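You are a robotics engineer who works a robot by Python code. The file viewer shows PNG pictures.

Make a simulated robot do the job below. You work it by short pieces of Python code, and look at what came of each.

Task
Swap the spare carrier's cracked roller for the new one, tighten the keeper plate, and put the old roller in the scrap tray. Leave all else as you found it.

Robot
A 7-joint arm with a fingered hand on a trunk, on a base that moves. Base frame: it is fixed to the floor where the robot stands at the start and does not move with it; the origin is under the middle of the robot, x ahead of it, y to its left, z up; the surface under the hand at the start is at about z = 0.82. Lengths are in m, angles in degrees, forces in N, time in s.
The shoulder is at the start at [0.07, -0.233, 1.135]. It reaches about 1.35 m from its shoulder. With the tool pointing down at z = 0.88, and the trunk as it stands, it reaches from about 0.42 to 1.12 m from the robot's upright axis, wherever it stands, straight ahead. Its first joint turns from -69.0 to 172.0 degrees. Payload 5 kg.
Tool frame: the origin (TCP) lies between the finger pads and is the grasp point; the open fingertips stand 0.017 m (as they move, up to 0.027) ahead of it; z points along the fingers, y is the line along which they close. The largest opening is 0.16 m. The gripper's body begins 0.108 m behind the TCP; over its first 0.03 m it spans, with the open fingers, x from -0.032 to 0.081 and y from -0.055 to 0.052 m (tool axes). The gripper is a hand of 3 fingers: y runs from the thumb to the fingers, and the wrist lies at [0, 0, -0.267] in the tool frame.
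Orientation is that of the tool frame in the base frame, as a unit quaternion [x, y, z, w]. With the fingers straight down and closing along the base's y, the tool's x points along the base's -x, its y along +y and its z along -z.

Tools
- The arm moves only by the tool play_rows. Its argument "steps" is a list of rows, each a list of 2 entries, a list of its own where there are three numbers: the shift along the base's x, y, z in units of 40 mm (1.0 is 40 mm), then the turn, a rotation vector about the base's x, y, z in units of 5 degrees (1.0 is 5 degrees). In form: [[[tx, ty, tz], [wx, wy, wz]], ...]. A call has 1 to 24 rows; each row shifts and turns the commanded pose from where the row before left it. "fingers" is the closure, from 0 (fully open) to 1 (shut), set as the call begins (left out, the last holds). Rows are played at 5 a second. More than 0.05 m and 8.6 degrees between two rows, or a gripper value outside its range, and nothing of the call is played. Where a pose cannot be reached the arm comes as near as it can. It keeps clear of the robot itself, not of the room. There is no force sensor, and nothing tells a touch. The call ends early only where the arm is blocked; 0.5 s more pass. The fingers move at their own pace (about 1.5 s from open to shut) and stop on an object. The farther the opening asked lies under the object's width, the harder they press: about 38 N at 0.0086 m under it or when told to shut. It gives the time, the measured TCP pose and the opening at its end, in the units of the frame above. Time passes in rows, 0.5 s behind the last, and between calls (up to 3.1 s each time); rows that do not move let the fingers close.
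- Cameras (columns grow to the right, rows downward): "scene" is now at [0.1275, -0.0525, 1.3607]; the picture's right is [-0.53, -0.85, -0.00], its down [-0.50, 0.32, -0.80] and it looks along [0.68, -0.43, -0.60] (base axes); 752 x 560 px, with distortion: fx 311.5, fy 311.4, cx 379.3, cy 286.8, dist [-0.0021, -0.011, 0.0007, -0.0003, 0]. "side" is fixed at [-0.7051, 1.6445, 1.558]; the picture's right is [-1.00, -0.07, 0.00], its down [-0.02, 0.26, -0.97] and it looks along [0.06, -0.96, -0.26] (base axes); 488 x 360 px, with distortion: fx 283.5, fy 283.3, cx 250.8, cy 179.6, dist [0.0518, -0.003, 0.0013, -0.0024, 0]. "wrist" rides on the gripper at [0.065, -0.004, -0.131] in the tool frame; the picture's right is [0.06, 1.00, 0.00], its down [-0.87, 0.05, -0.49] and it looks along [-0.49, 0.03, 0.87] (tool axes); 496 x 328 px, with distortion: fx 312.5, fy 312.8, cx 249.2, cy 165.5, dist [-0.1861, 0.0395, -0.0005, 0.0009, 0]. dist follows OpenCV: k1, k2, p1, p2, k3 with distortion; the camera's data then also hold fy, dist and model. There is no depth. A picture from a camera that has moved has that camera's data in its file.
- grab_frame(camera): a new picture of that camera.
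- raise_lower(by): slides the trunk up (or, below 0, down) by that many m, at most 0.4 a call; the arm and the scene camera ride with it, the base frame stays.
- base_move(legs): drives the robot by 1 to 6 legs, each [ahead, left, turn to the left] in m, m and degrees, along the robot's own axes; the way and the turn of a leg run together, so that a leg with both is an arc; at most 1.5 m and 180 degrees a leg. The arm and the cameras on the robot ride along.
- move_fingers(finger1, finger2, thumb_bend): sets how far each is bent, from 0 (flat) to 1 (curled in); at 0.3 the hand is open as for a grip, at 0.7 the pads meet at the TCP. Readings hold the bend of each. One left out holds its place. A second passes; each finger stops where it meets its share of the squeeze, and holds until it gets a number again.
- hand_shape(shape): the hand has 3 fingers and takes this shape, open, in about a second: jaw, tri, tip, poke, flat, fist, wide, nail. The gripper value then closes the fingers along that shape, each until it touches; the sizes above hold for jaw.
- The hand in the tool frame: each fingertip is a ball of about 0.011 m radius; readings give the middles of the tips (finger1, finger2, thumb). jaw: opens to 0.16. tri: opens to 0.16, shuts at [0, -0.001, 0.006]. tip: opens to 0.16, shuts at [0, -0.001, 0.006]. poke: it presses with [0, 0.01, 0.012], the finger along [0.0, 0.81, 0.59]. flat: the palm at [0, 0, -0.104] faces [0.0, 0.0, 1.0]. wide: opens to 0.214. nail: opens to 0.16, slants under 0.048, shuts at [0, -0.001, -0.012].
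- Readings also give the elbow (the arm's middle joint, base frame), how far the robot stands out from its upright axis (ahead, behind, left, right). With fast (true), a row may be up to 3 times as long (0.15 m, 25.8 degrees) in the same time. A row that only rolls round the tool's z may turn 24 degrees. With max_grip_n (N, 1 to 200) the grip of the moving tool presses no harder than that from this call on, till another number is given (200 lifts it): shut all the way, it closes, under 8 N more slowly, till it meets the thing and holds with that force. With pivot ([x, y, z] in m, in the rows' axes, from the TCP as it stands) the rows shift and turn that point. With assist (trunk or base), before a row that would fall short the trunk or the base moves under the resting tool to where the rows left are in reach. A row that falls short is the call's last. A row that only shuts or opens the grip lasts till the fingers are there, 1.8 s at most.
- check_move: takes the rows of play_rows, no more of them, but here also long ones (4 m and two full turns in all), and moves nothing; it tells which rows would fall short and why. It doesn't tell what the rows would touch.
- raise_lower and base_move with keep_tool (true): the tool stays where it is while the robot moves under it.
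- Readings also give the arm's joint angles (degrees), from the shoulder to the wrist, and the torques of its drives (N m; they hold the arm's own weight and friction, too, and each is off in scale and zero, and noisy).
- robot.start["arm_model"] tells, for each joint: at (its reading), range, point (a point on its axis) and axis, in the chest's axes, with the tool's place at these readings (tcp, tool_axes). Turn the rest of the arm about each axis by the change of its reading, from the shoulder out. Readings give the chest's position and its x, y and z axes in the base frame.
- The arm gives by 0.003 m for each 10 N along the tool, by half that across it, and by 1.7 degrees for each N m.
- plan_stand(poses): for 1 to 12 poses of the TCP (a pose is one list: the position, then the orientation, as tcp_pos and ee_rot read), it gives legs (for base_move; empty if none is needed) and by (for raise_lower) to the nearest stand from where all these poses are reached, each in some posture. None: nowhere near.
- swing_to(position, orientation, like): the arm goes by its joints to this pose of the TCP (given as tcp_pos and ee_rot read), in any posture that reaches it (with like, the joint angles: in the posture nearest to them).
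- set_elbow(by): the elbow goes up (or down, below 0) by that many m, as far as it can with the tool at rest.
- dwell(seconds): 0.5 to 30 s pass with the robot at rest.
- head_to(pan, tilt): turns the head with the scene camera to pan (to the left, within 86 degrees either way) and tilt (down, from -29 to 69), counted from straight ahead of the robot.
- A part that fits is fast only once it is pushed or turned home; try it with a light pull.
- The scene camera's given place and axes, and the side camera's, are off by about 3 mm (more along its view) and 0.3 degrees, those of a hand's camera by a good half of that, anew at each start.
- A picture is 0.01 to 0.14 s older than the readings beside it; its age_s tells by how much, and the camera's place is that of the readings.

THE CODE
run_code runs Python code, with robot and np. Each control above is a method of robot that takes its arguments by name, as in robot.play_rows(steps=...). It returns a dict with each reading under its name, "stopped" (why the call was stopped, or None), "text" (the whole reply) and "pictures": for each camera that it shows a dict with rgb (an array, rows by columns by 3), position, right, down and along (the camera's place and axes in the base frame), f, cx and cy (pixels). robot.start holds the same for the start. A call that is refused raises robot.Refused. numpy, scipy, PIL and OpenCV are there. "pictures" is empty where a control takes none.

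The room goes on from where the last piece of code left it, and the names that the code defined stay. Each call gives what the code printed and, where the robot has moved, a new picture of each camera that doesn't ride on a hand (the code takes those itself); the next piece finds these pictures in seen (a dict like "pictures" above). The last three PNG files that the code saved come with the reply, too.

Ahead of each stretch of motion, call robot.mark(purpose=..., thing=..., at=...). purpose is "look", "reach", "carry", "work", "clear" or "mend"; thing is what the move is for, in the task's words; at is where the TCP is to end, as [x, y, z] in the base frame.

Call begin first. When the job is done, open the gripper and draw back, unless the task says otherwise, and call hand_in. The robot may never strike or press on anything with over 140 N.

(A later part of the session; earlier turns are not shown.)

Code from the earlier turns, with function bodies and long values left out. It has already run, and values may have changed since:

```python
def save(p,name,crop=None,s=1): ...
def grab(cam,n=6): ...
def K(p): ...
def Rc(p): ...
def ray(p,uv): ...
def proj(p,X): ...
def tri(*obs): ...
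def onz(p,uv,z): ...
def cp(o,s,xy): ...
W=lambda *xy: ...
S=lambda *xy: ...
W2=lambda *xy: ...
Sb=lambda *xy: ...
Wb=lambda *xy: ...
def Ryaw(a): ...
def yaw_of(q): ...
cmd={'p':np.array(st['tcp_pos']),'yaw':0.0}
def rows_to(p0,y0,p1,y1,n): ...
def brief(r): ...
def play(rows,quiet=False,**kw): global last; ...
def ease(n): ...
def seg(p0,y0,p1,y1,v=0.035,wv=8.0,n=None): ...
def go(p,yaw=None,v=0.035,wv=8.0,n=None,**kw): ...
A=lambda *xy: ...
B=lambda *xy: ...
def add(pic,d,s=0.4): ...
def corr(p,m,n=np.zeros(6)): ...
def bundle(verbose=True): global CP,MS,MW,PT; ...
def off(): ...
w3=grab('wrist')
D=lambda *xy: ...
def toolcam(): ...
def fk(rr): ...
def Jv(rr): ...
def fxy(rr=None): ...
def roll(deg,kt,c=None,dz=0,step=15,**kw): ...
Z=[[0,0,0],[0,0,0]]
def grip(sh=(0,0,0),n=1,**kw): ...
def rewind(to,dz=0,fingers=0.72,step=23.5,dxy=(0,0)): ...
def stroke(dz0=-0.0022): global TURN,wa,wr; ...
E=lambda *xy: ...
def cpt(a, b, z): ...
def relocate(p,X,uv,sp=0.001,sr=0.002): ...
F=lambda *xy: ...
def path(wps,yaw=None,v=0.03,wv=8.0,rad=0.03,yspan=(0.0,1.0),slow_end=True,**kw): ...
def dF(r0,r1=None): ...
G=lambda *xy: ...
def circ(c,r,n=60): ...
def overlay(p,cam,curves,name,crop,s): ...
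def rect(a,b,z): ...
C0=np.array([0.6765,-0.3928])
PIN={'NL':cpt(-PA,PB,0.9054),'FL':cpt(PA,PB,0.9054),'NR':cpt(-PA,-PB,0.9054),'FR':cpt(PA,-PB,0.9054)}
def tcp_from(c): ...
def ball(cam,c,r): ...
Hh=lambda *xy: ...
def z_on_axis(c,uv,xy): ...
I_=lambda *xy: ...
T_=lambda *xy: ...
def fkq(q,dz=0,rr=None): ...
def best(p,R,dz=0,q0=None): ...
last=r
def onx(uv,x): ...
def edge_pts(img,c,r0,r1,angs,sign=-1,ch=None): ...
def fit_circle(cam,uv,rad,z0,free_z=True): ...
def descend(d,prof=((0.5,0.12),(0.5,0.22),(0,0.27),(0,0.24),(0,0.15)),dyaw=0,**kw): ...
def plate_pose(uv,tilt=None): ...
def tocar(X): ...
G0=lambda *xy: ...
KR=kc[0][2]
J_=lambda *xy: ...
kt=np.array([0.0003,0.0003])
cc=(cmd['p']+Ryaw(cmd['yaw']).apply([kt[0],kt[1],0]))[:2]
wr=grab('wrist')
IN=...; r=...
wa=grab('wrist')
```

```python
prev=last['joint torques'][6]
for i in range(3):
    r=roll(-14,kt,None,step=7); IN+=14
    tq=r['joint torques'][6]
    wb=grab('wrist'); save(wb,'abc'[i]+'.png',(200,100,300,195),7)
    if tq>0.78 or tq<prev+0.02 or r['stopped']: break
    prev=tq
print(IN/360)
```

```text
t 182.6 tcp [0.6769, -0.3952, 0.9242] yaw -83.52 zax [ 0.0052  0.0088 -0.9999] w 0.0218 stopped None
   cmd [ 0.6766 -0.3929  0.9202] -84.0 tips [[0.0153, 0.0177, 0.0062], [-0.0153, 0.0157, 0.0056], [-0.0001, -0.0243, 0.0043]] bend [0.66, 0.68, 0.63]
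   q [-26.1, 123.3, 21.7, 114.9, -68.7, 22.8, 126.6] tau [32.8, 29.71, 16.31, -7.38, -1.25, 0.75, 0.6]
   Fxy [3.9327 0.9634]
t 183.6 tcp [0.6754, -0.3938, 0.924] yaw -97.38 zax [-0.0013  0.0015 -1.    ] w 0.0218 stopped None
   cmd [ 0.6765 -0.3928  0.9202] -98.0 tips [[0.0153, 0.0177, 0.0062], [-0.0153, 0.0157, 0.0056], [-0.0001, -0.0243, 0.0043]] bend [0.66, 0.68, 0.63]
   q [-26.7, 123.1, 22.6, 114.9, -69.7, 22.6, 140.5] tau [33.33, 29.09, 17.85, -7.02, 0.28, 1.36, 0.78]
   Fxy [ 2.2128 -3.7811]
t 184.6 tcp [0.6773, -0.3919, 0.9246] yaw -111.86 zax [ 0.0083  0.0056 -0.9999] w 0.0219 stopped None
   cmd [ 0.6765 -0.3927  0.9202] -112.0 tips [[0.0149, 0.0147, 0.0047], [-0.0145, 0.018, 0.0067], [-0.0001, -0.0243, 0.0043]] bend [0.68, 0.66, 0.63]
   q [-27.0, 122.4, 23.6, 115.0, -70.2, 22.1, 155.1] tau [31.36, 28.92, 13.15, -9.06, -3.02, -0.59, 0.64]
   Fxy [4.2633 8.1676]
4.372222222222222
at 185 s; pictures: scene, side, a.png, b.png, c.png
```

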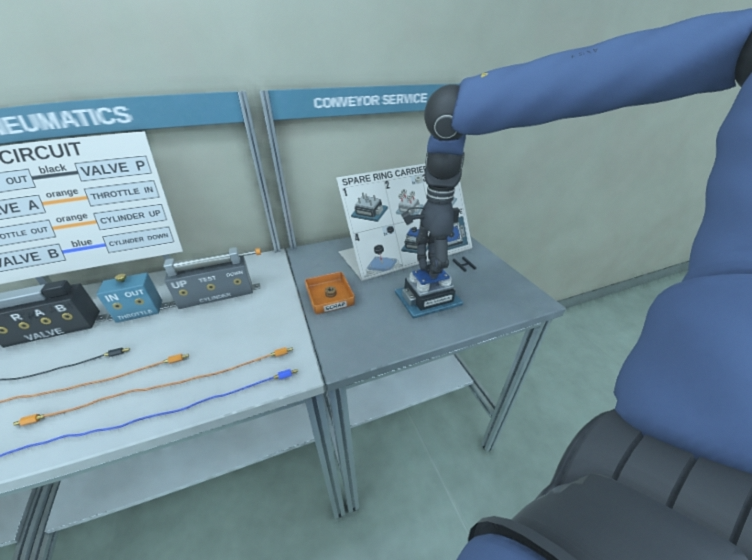

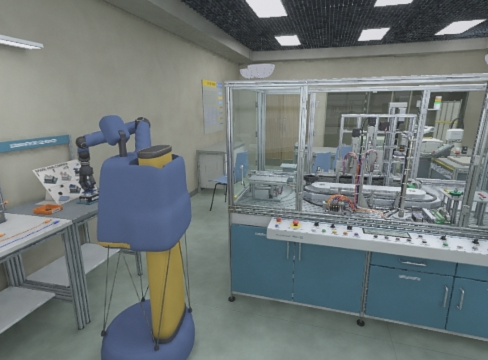

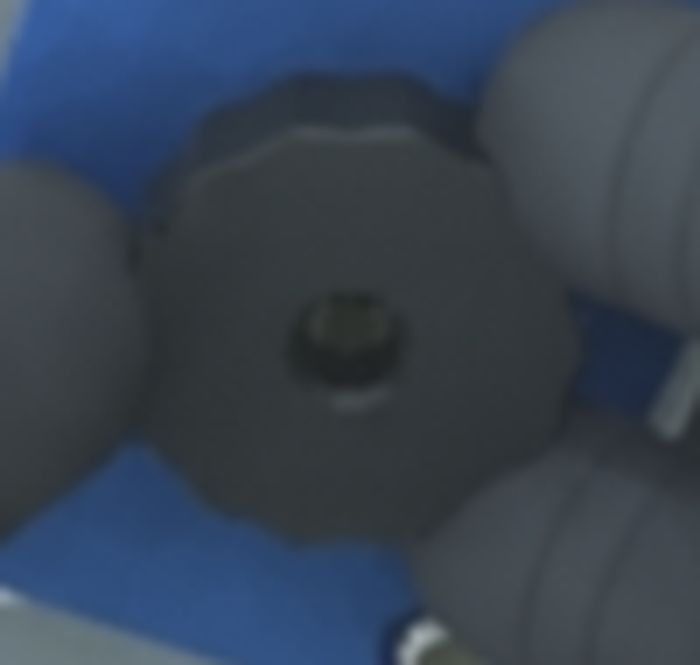

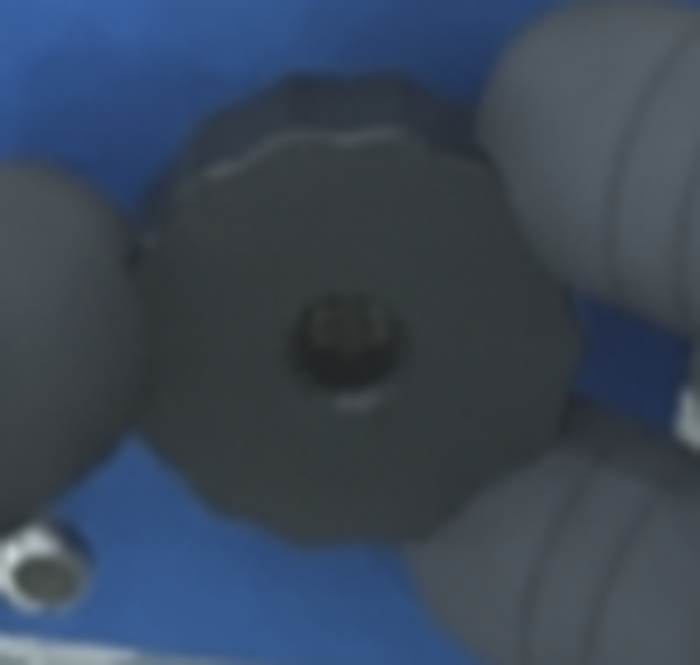

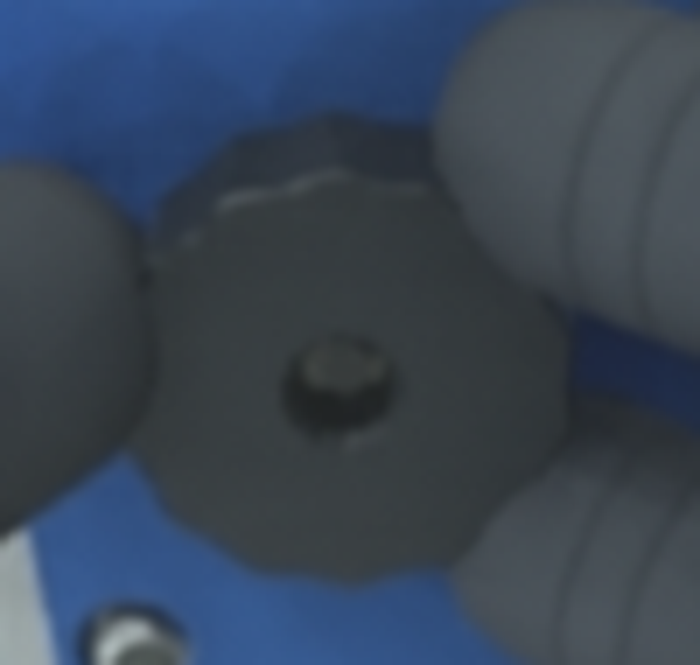

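```python
robot.mark(purpose='clear',thing='keeper plate knob',at=[0.62,-0.37,1.06])
r=play([Z],fingers=0.62)
w41=grab('wrist'); save(w41,'a.png',(150,40,350,240),5); save(w3,'b.png',(150,40,350,240),5)
```

```text
t 186.2 tcp [0.6755, -0.3938, 0.9242] yaw -112.59 zax [ 0.0067  0.0044 -1.    ] w 0.0596 stopped None
   cmd [ 0.6765 -0.3927  0.9202] -112.0 tips [[0.0151, 0.0414, 0.0058], [-0.0149, 0.0407, 0.0071], [0.0006, -0.042, 0.0046]] bend [0.55, 0.55, 0.55]
   q [-27.0, 122.3, 23.6, 114.9, -70.4, 22.2, 155.5] tau [30.76, 29.35, 15.98, -7.1, -0.08, 0.12, 0.17]
at 186 s; pictures: scene, side, a.png, b.png
```

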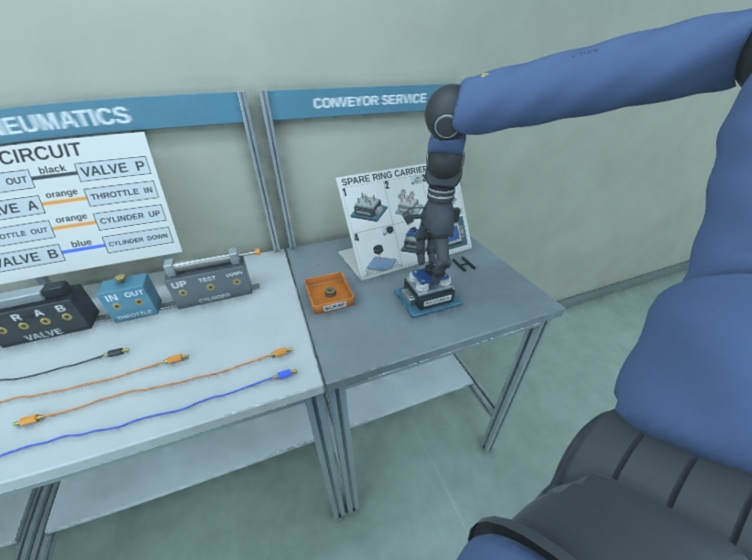

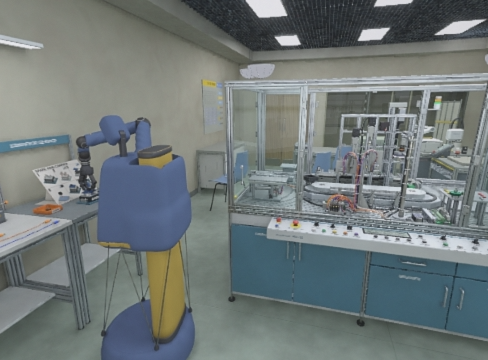

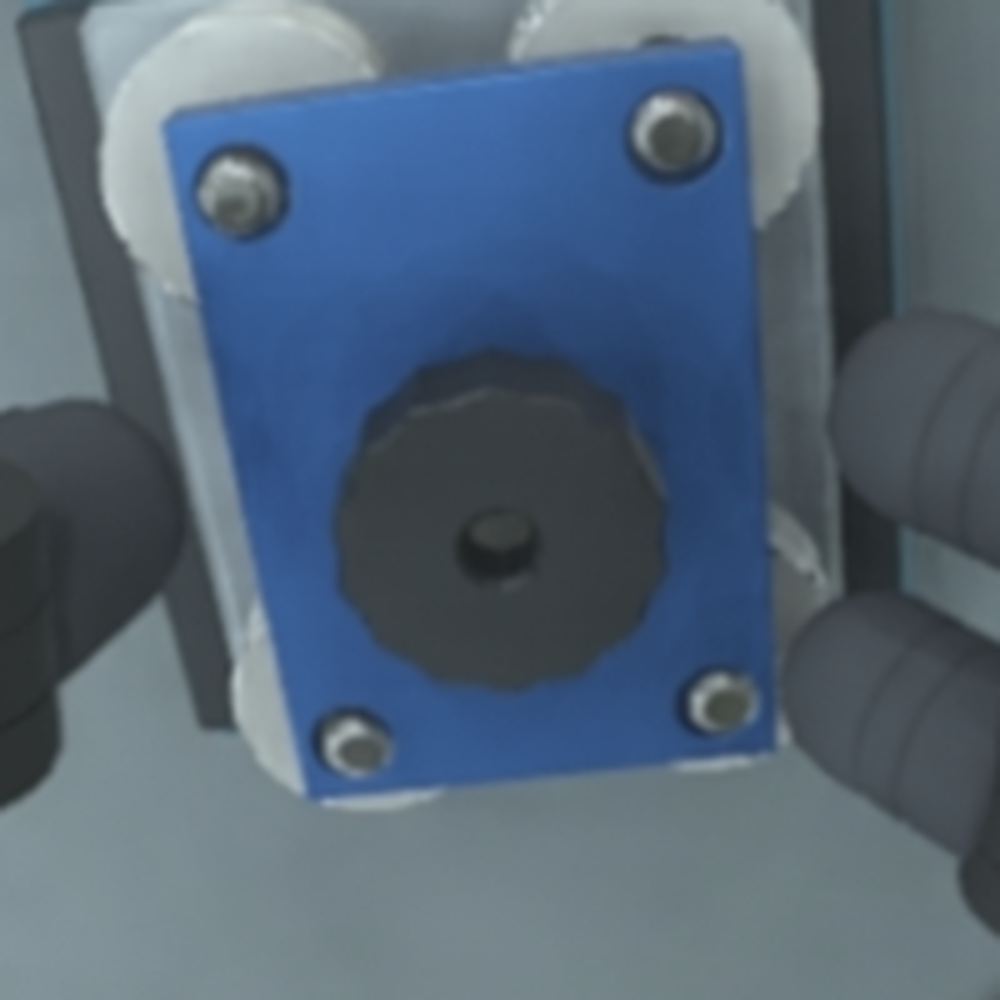

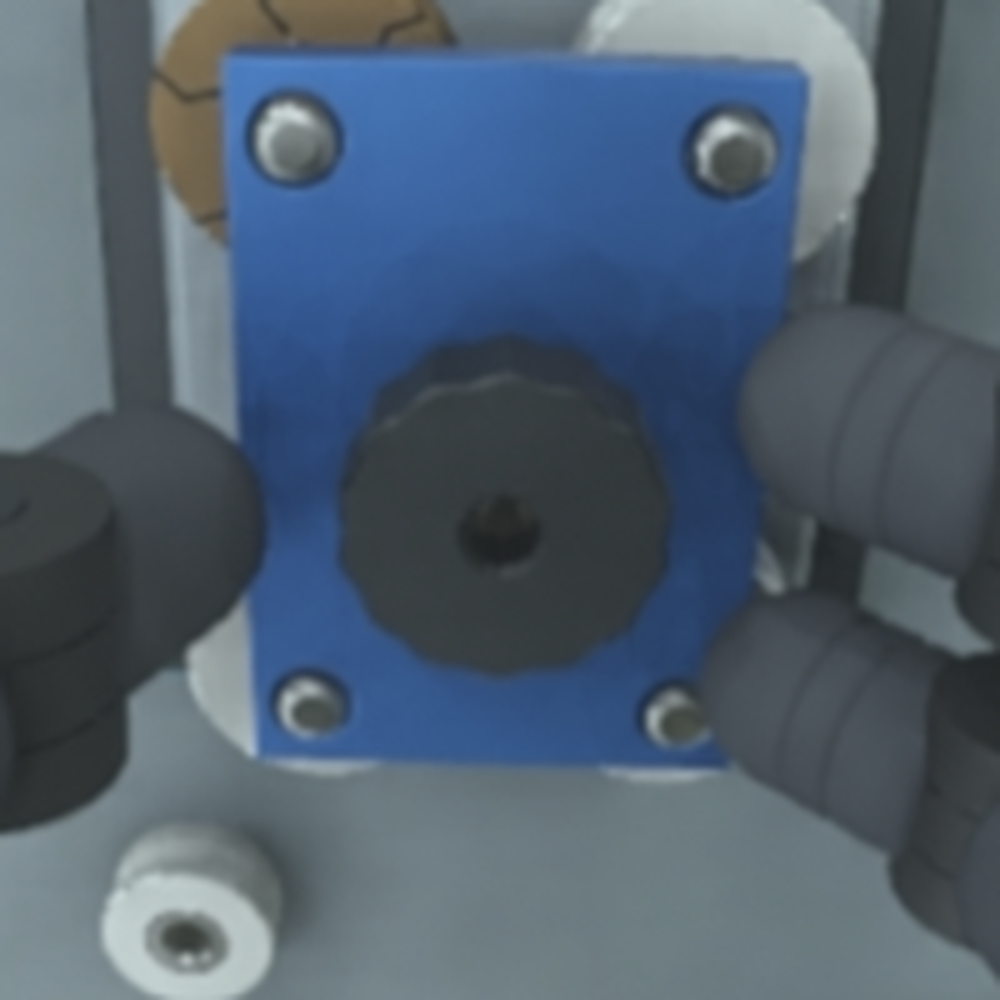

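```python
for p,uv,h in ((w41,[F(236,203),F(675,141),F(361,750),F(726,708)],F(498,547)),(w3,[F(291,151),F(735,162),F(313,714),F(684,722)],F(500,532))):
    c,_,_=relocate(p,[PIN[k] for k in('NL','FL','NR','FR')],uv,sp=0.002,sr=0.003)
    e=edge_pts(p['rgb'],h,25,38,np.arange(0,181,3),sign=1,ch=lambda a:a[...,2])
    print('hole on axis',z_on_axis(c,h,C0),'rim',fit_circle(c,e,KR,0.9217,False))
```

```text
shift [-0.      0.0012 -0.0002 -0.0011  0.002   0.0003] res [ 0.5  0.1 -0.2 -0.3 -0.3  0.5 -0.  -0.2] tcp [ 0.6757 -0.3933  0.9244] yaw -112.45 z [ 0.0038  0.003  -1.    ]
hole on axis [ 0.6761 -0.3927  0.9226] rim (array([ 0.6762, -0.3932,  0.0159]), 0.18674670480444203)
shift [-0.0008  0.001   0.0001 -0.0019  0.0008 -0.0035] res [ 0.4 -0.2 -0.2 -0.2  0.1  0.2 -0.4  0.2] tcp [ 0.6754 -0.3944  0.9251] yaw -102.88 z [-0.0048 -0.0041 -1.    ]
hole on axis [ 0.676  -0.3927  0.9221] rim (array([ 0.6764, -0.3931,  0.016 ]), 0.18520933429501743)
at 186 s; pictures: none, as the robot has not moved
```

```python
r=path([[0.6757,-0.3935,1.01],[0.63,-0.385,1.08]],rad=0.04,v=0.035,fingers=0.0)
wf=grab('wrist'); save(wf,'a.png',None,2.5)
sf=grab('scene'); save(sf,'b.png',(290,150,510,340),5.5)
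```

```text
t 188.1 tcp [0.6292, -0.3843, 1.0802] yaw -112.59 zax [ 0.0083  0.0055 -1.    ] w 0.1588 stopped None
   cmd [ 0.6308 -0.384   1.0765] -112.0 tips [[0.0147, 0.09, 0.006], [-0.0143, 0.0904, 0.0066], [0.0, -0.0924, 0.0043]] bend [0.3, 0.3, 0.3]
   q [-8.0, 132.3, 13.9, 116.0, -70.6, 37.7, 153.8] tau [24.41, 29.91, 14.0, -10.95, -0.16, 0.23, 0.16]
at 188 s; pictures: scene, side, a.png, b.png
```

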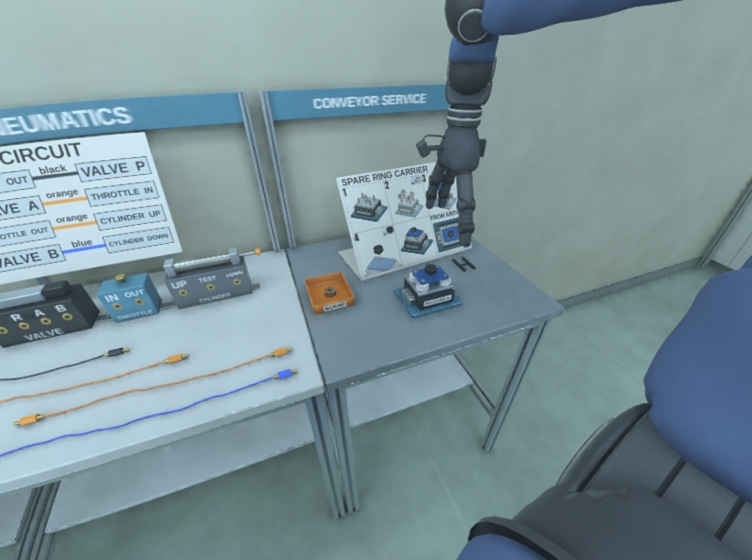

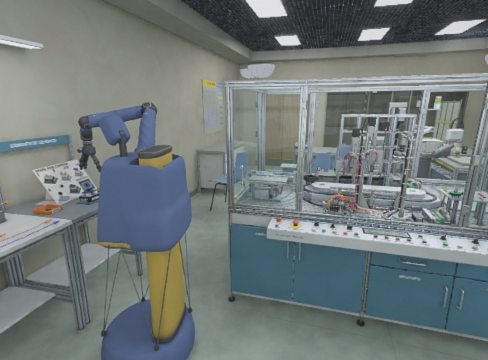

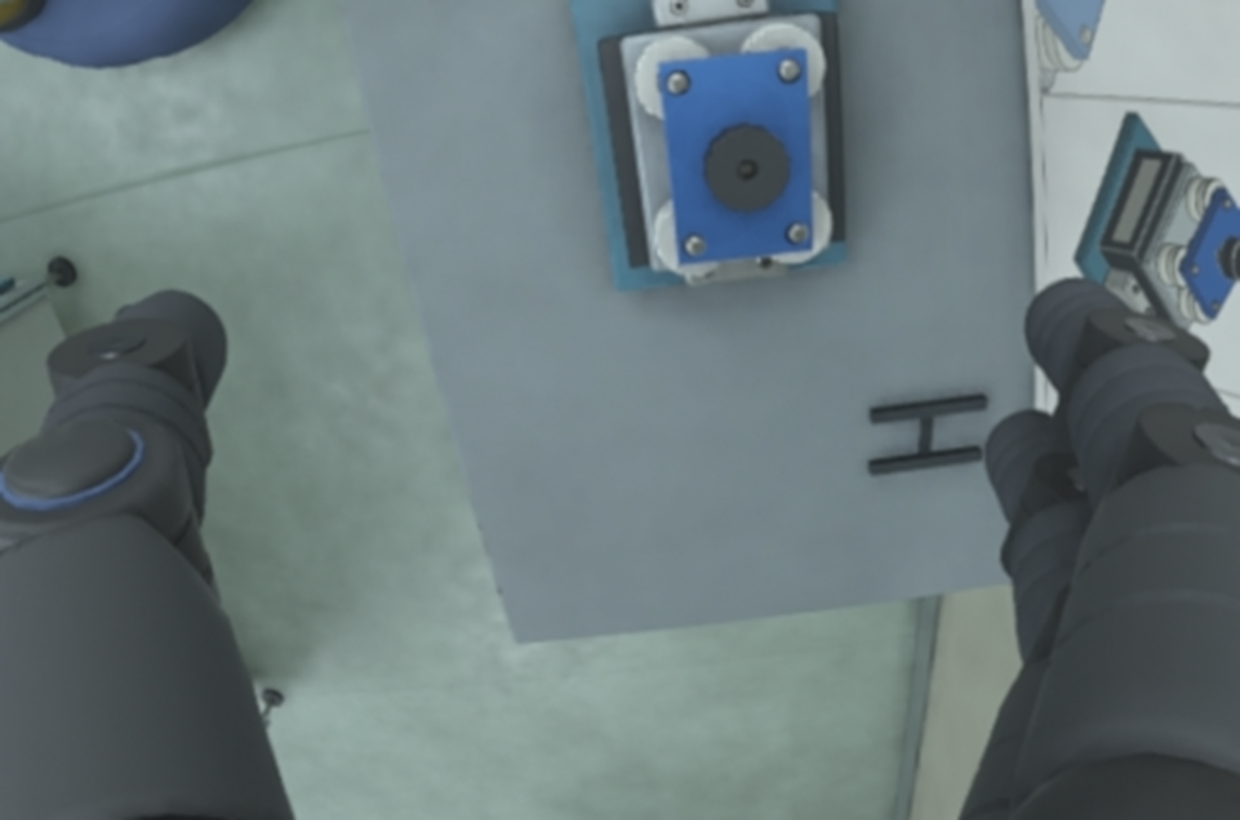

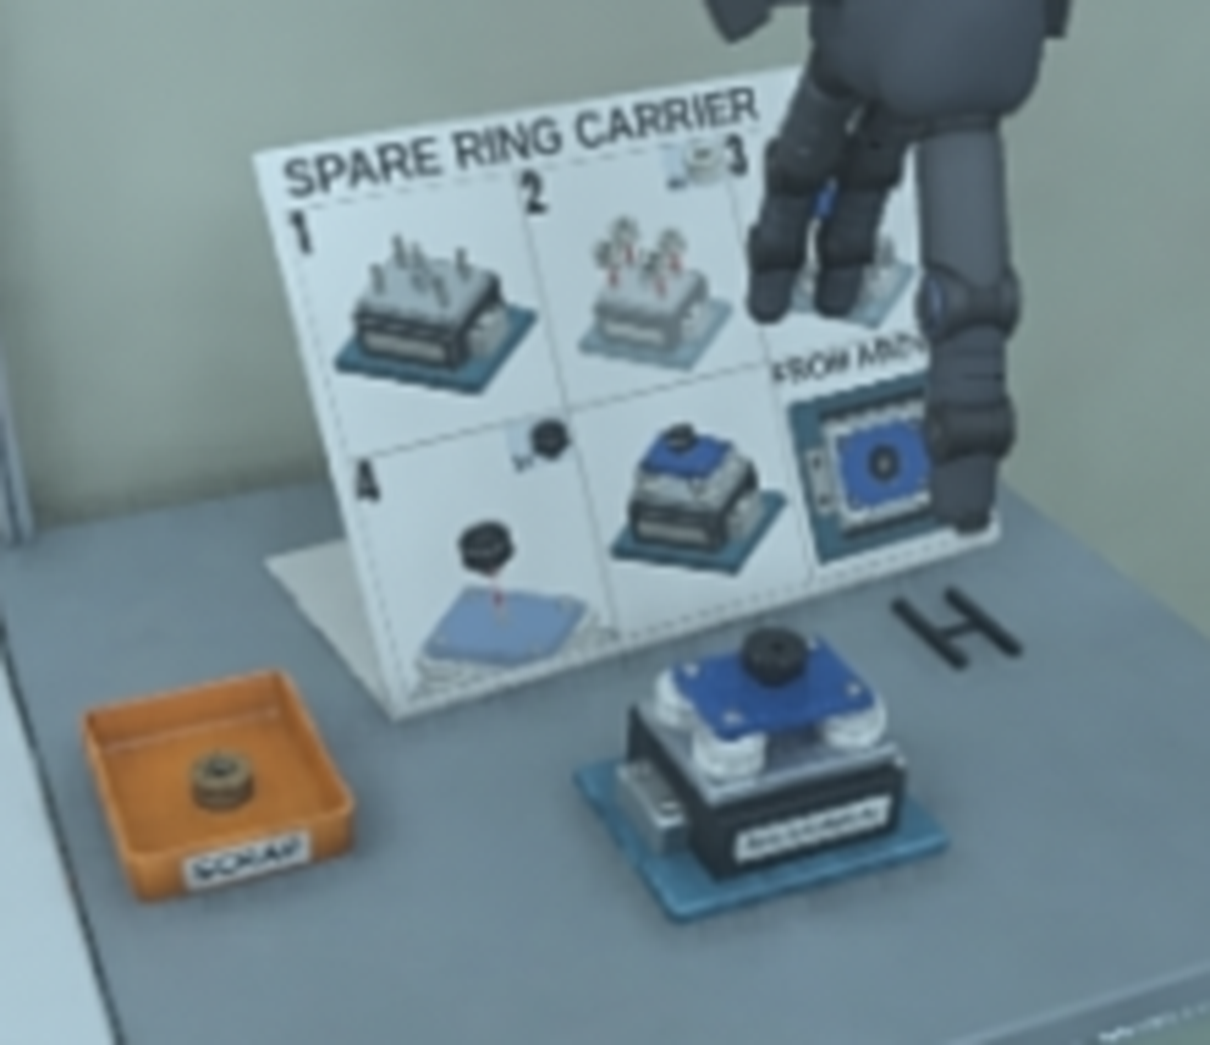

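Request:
hand_in()

```text
Handed in.
```

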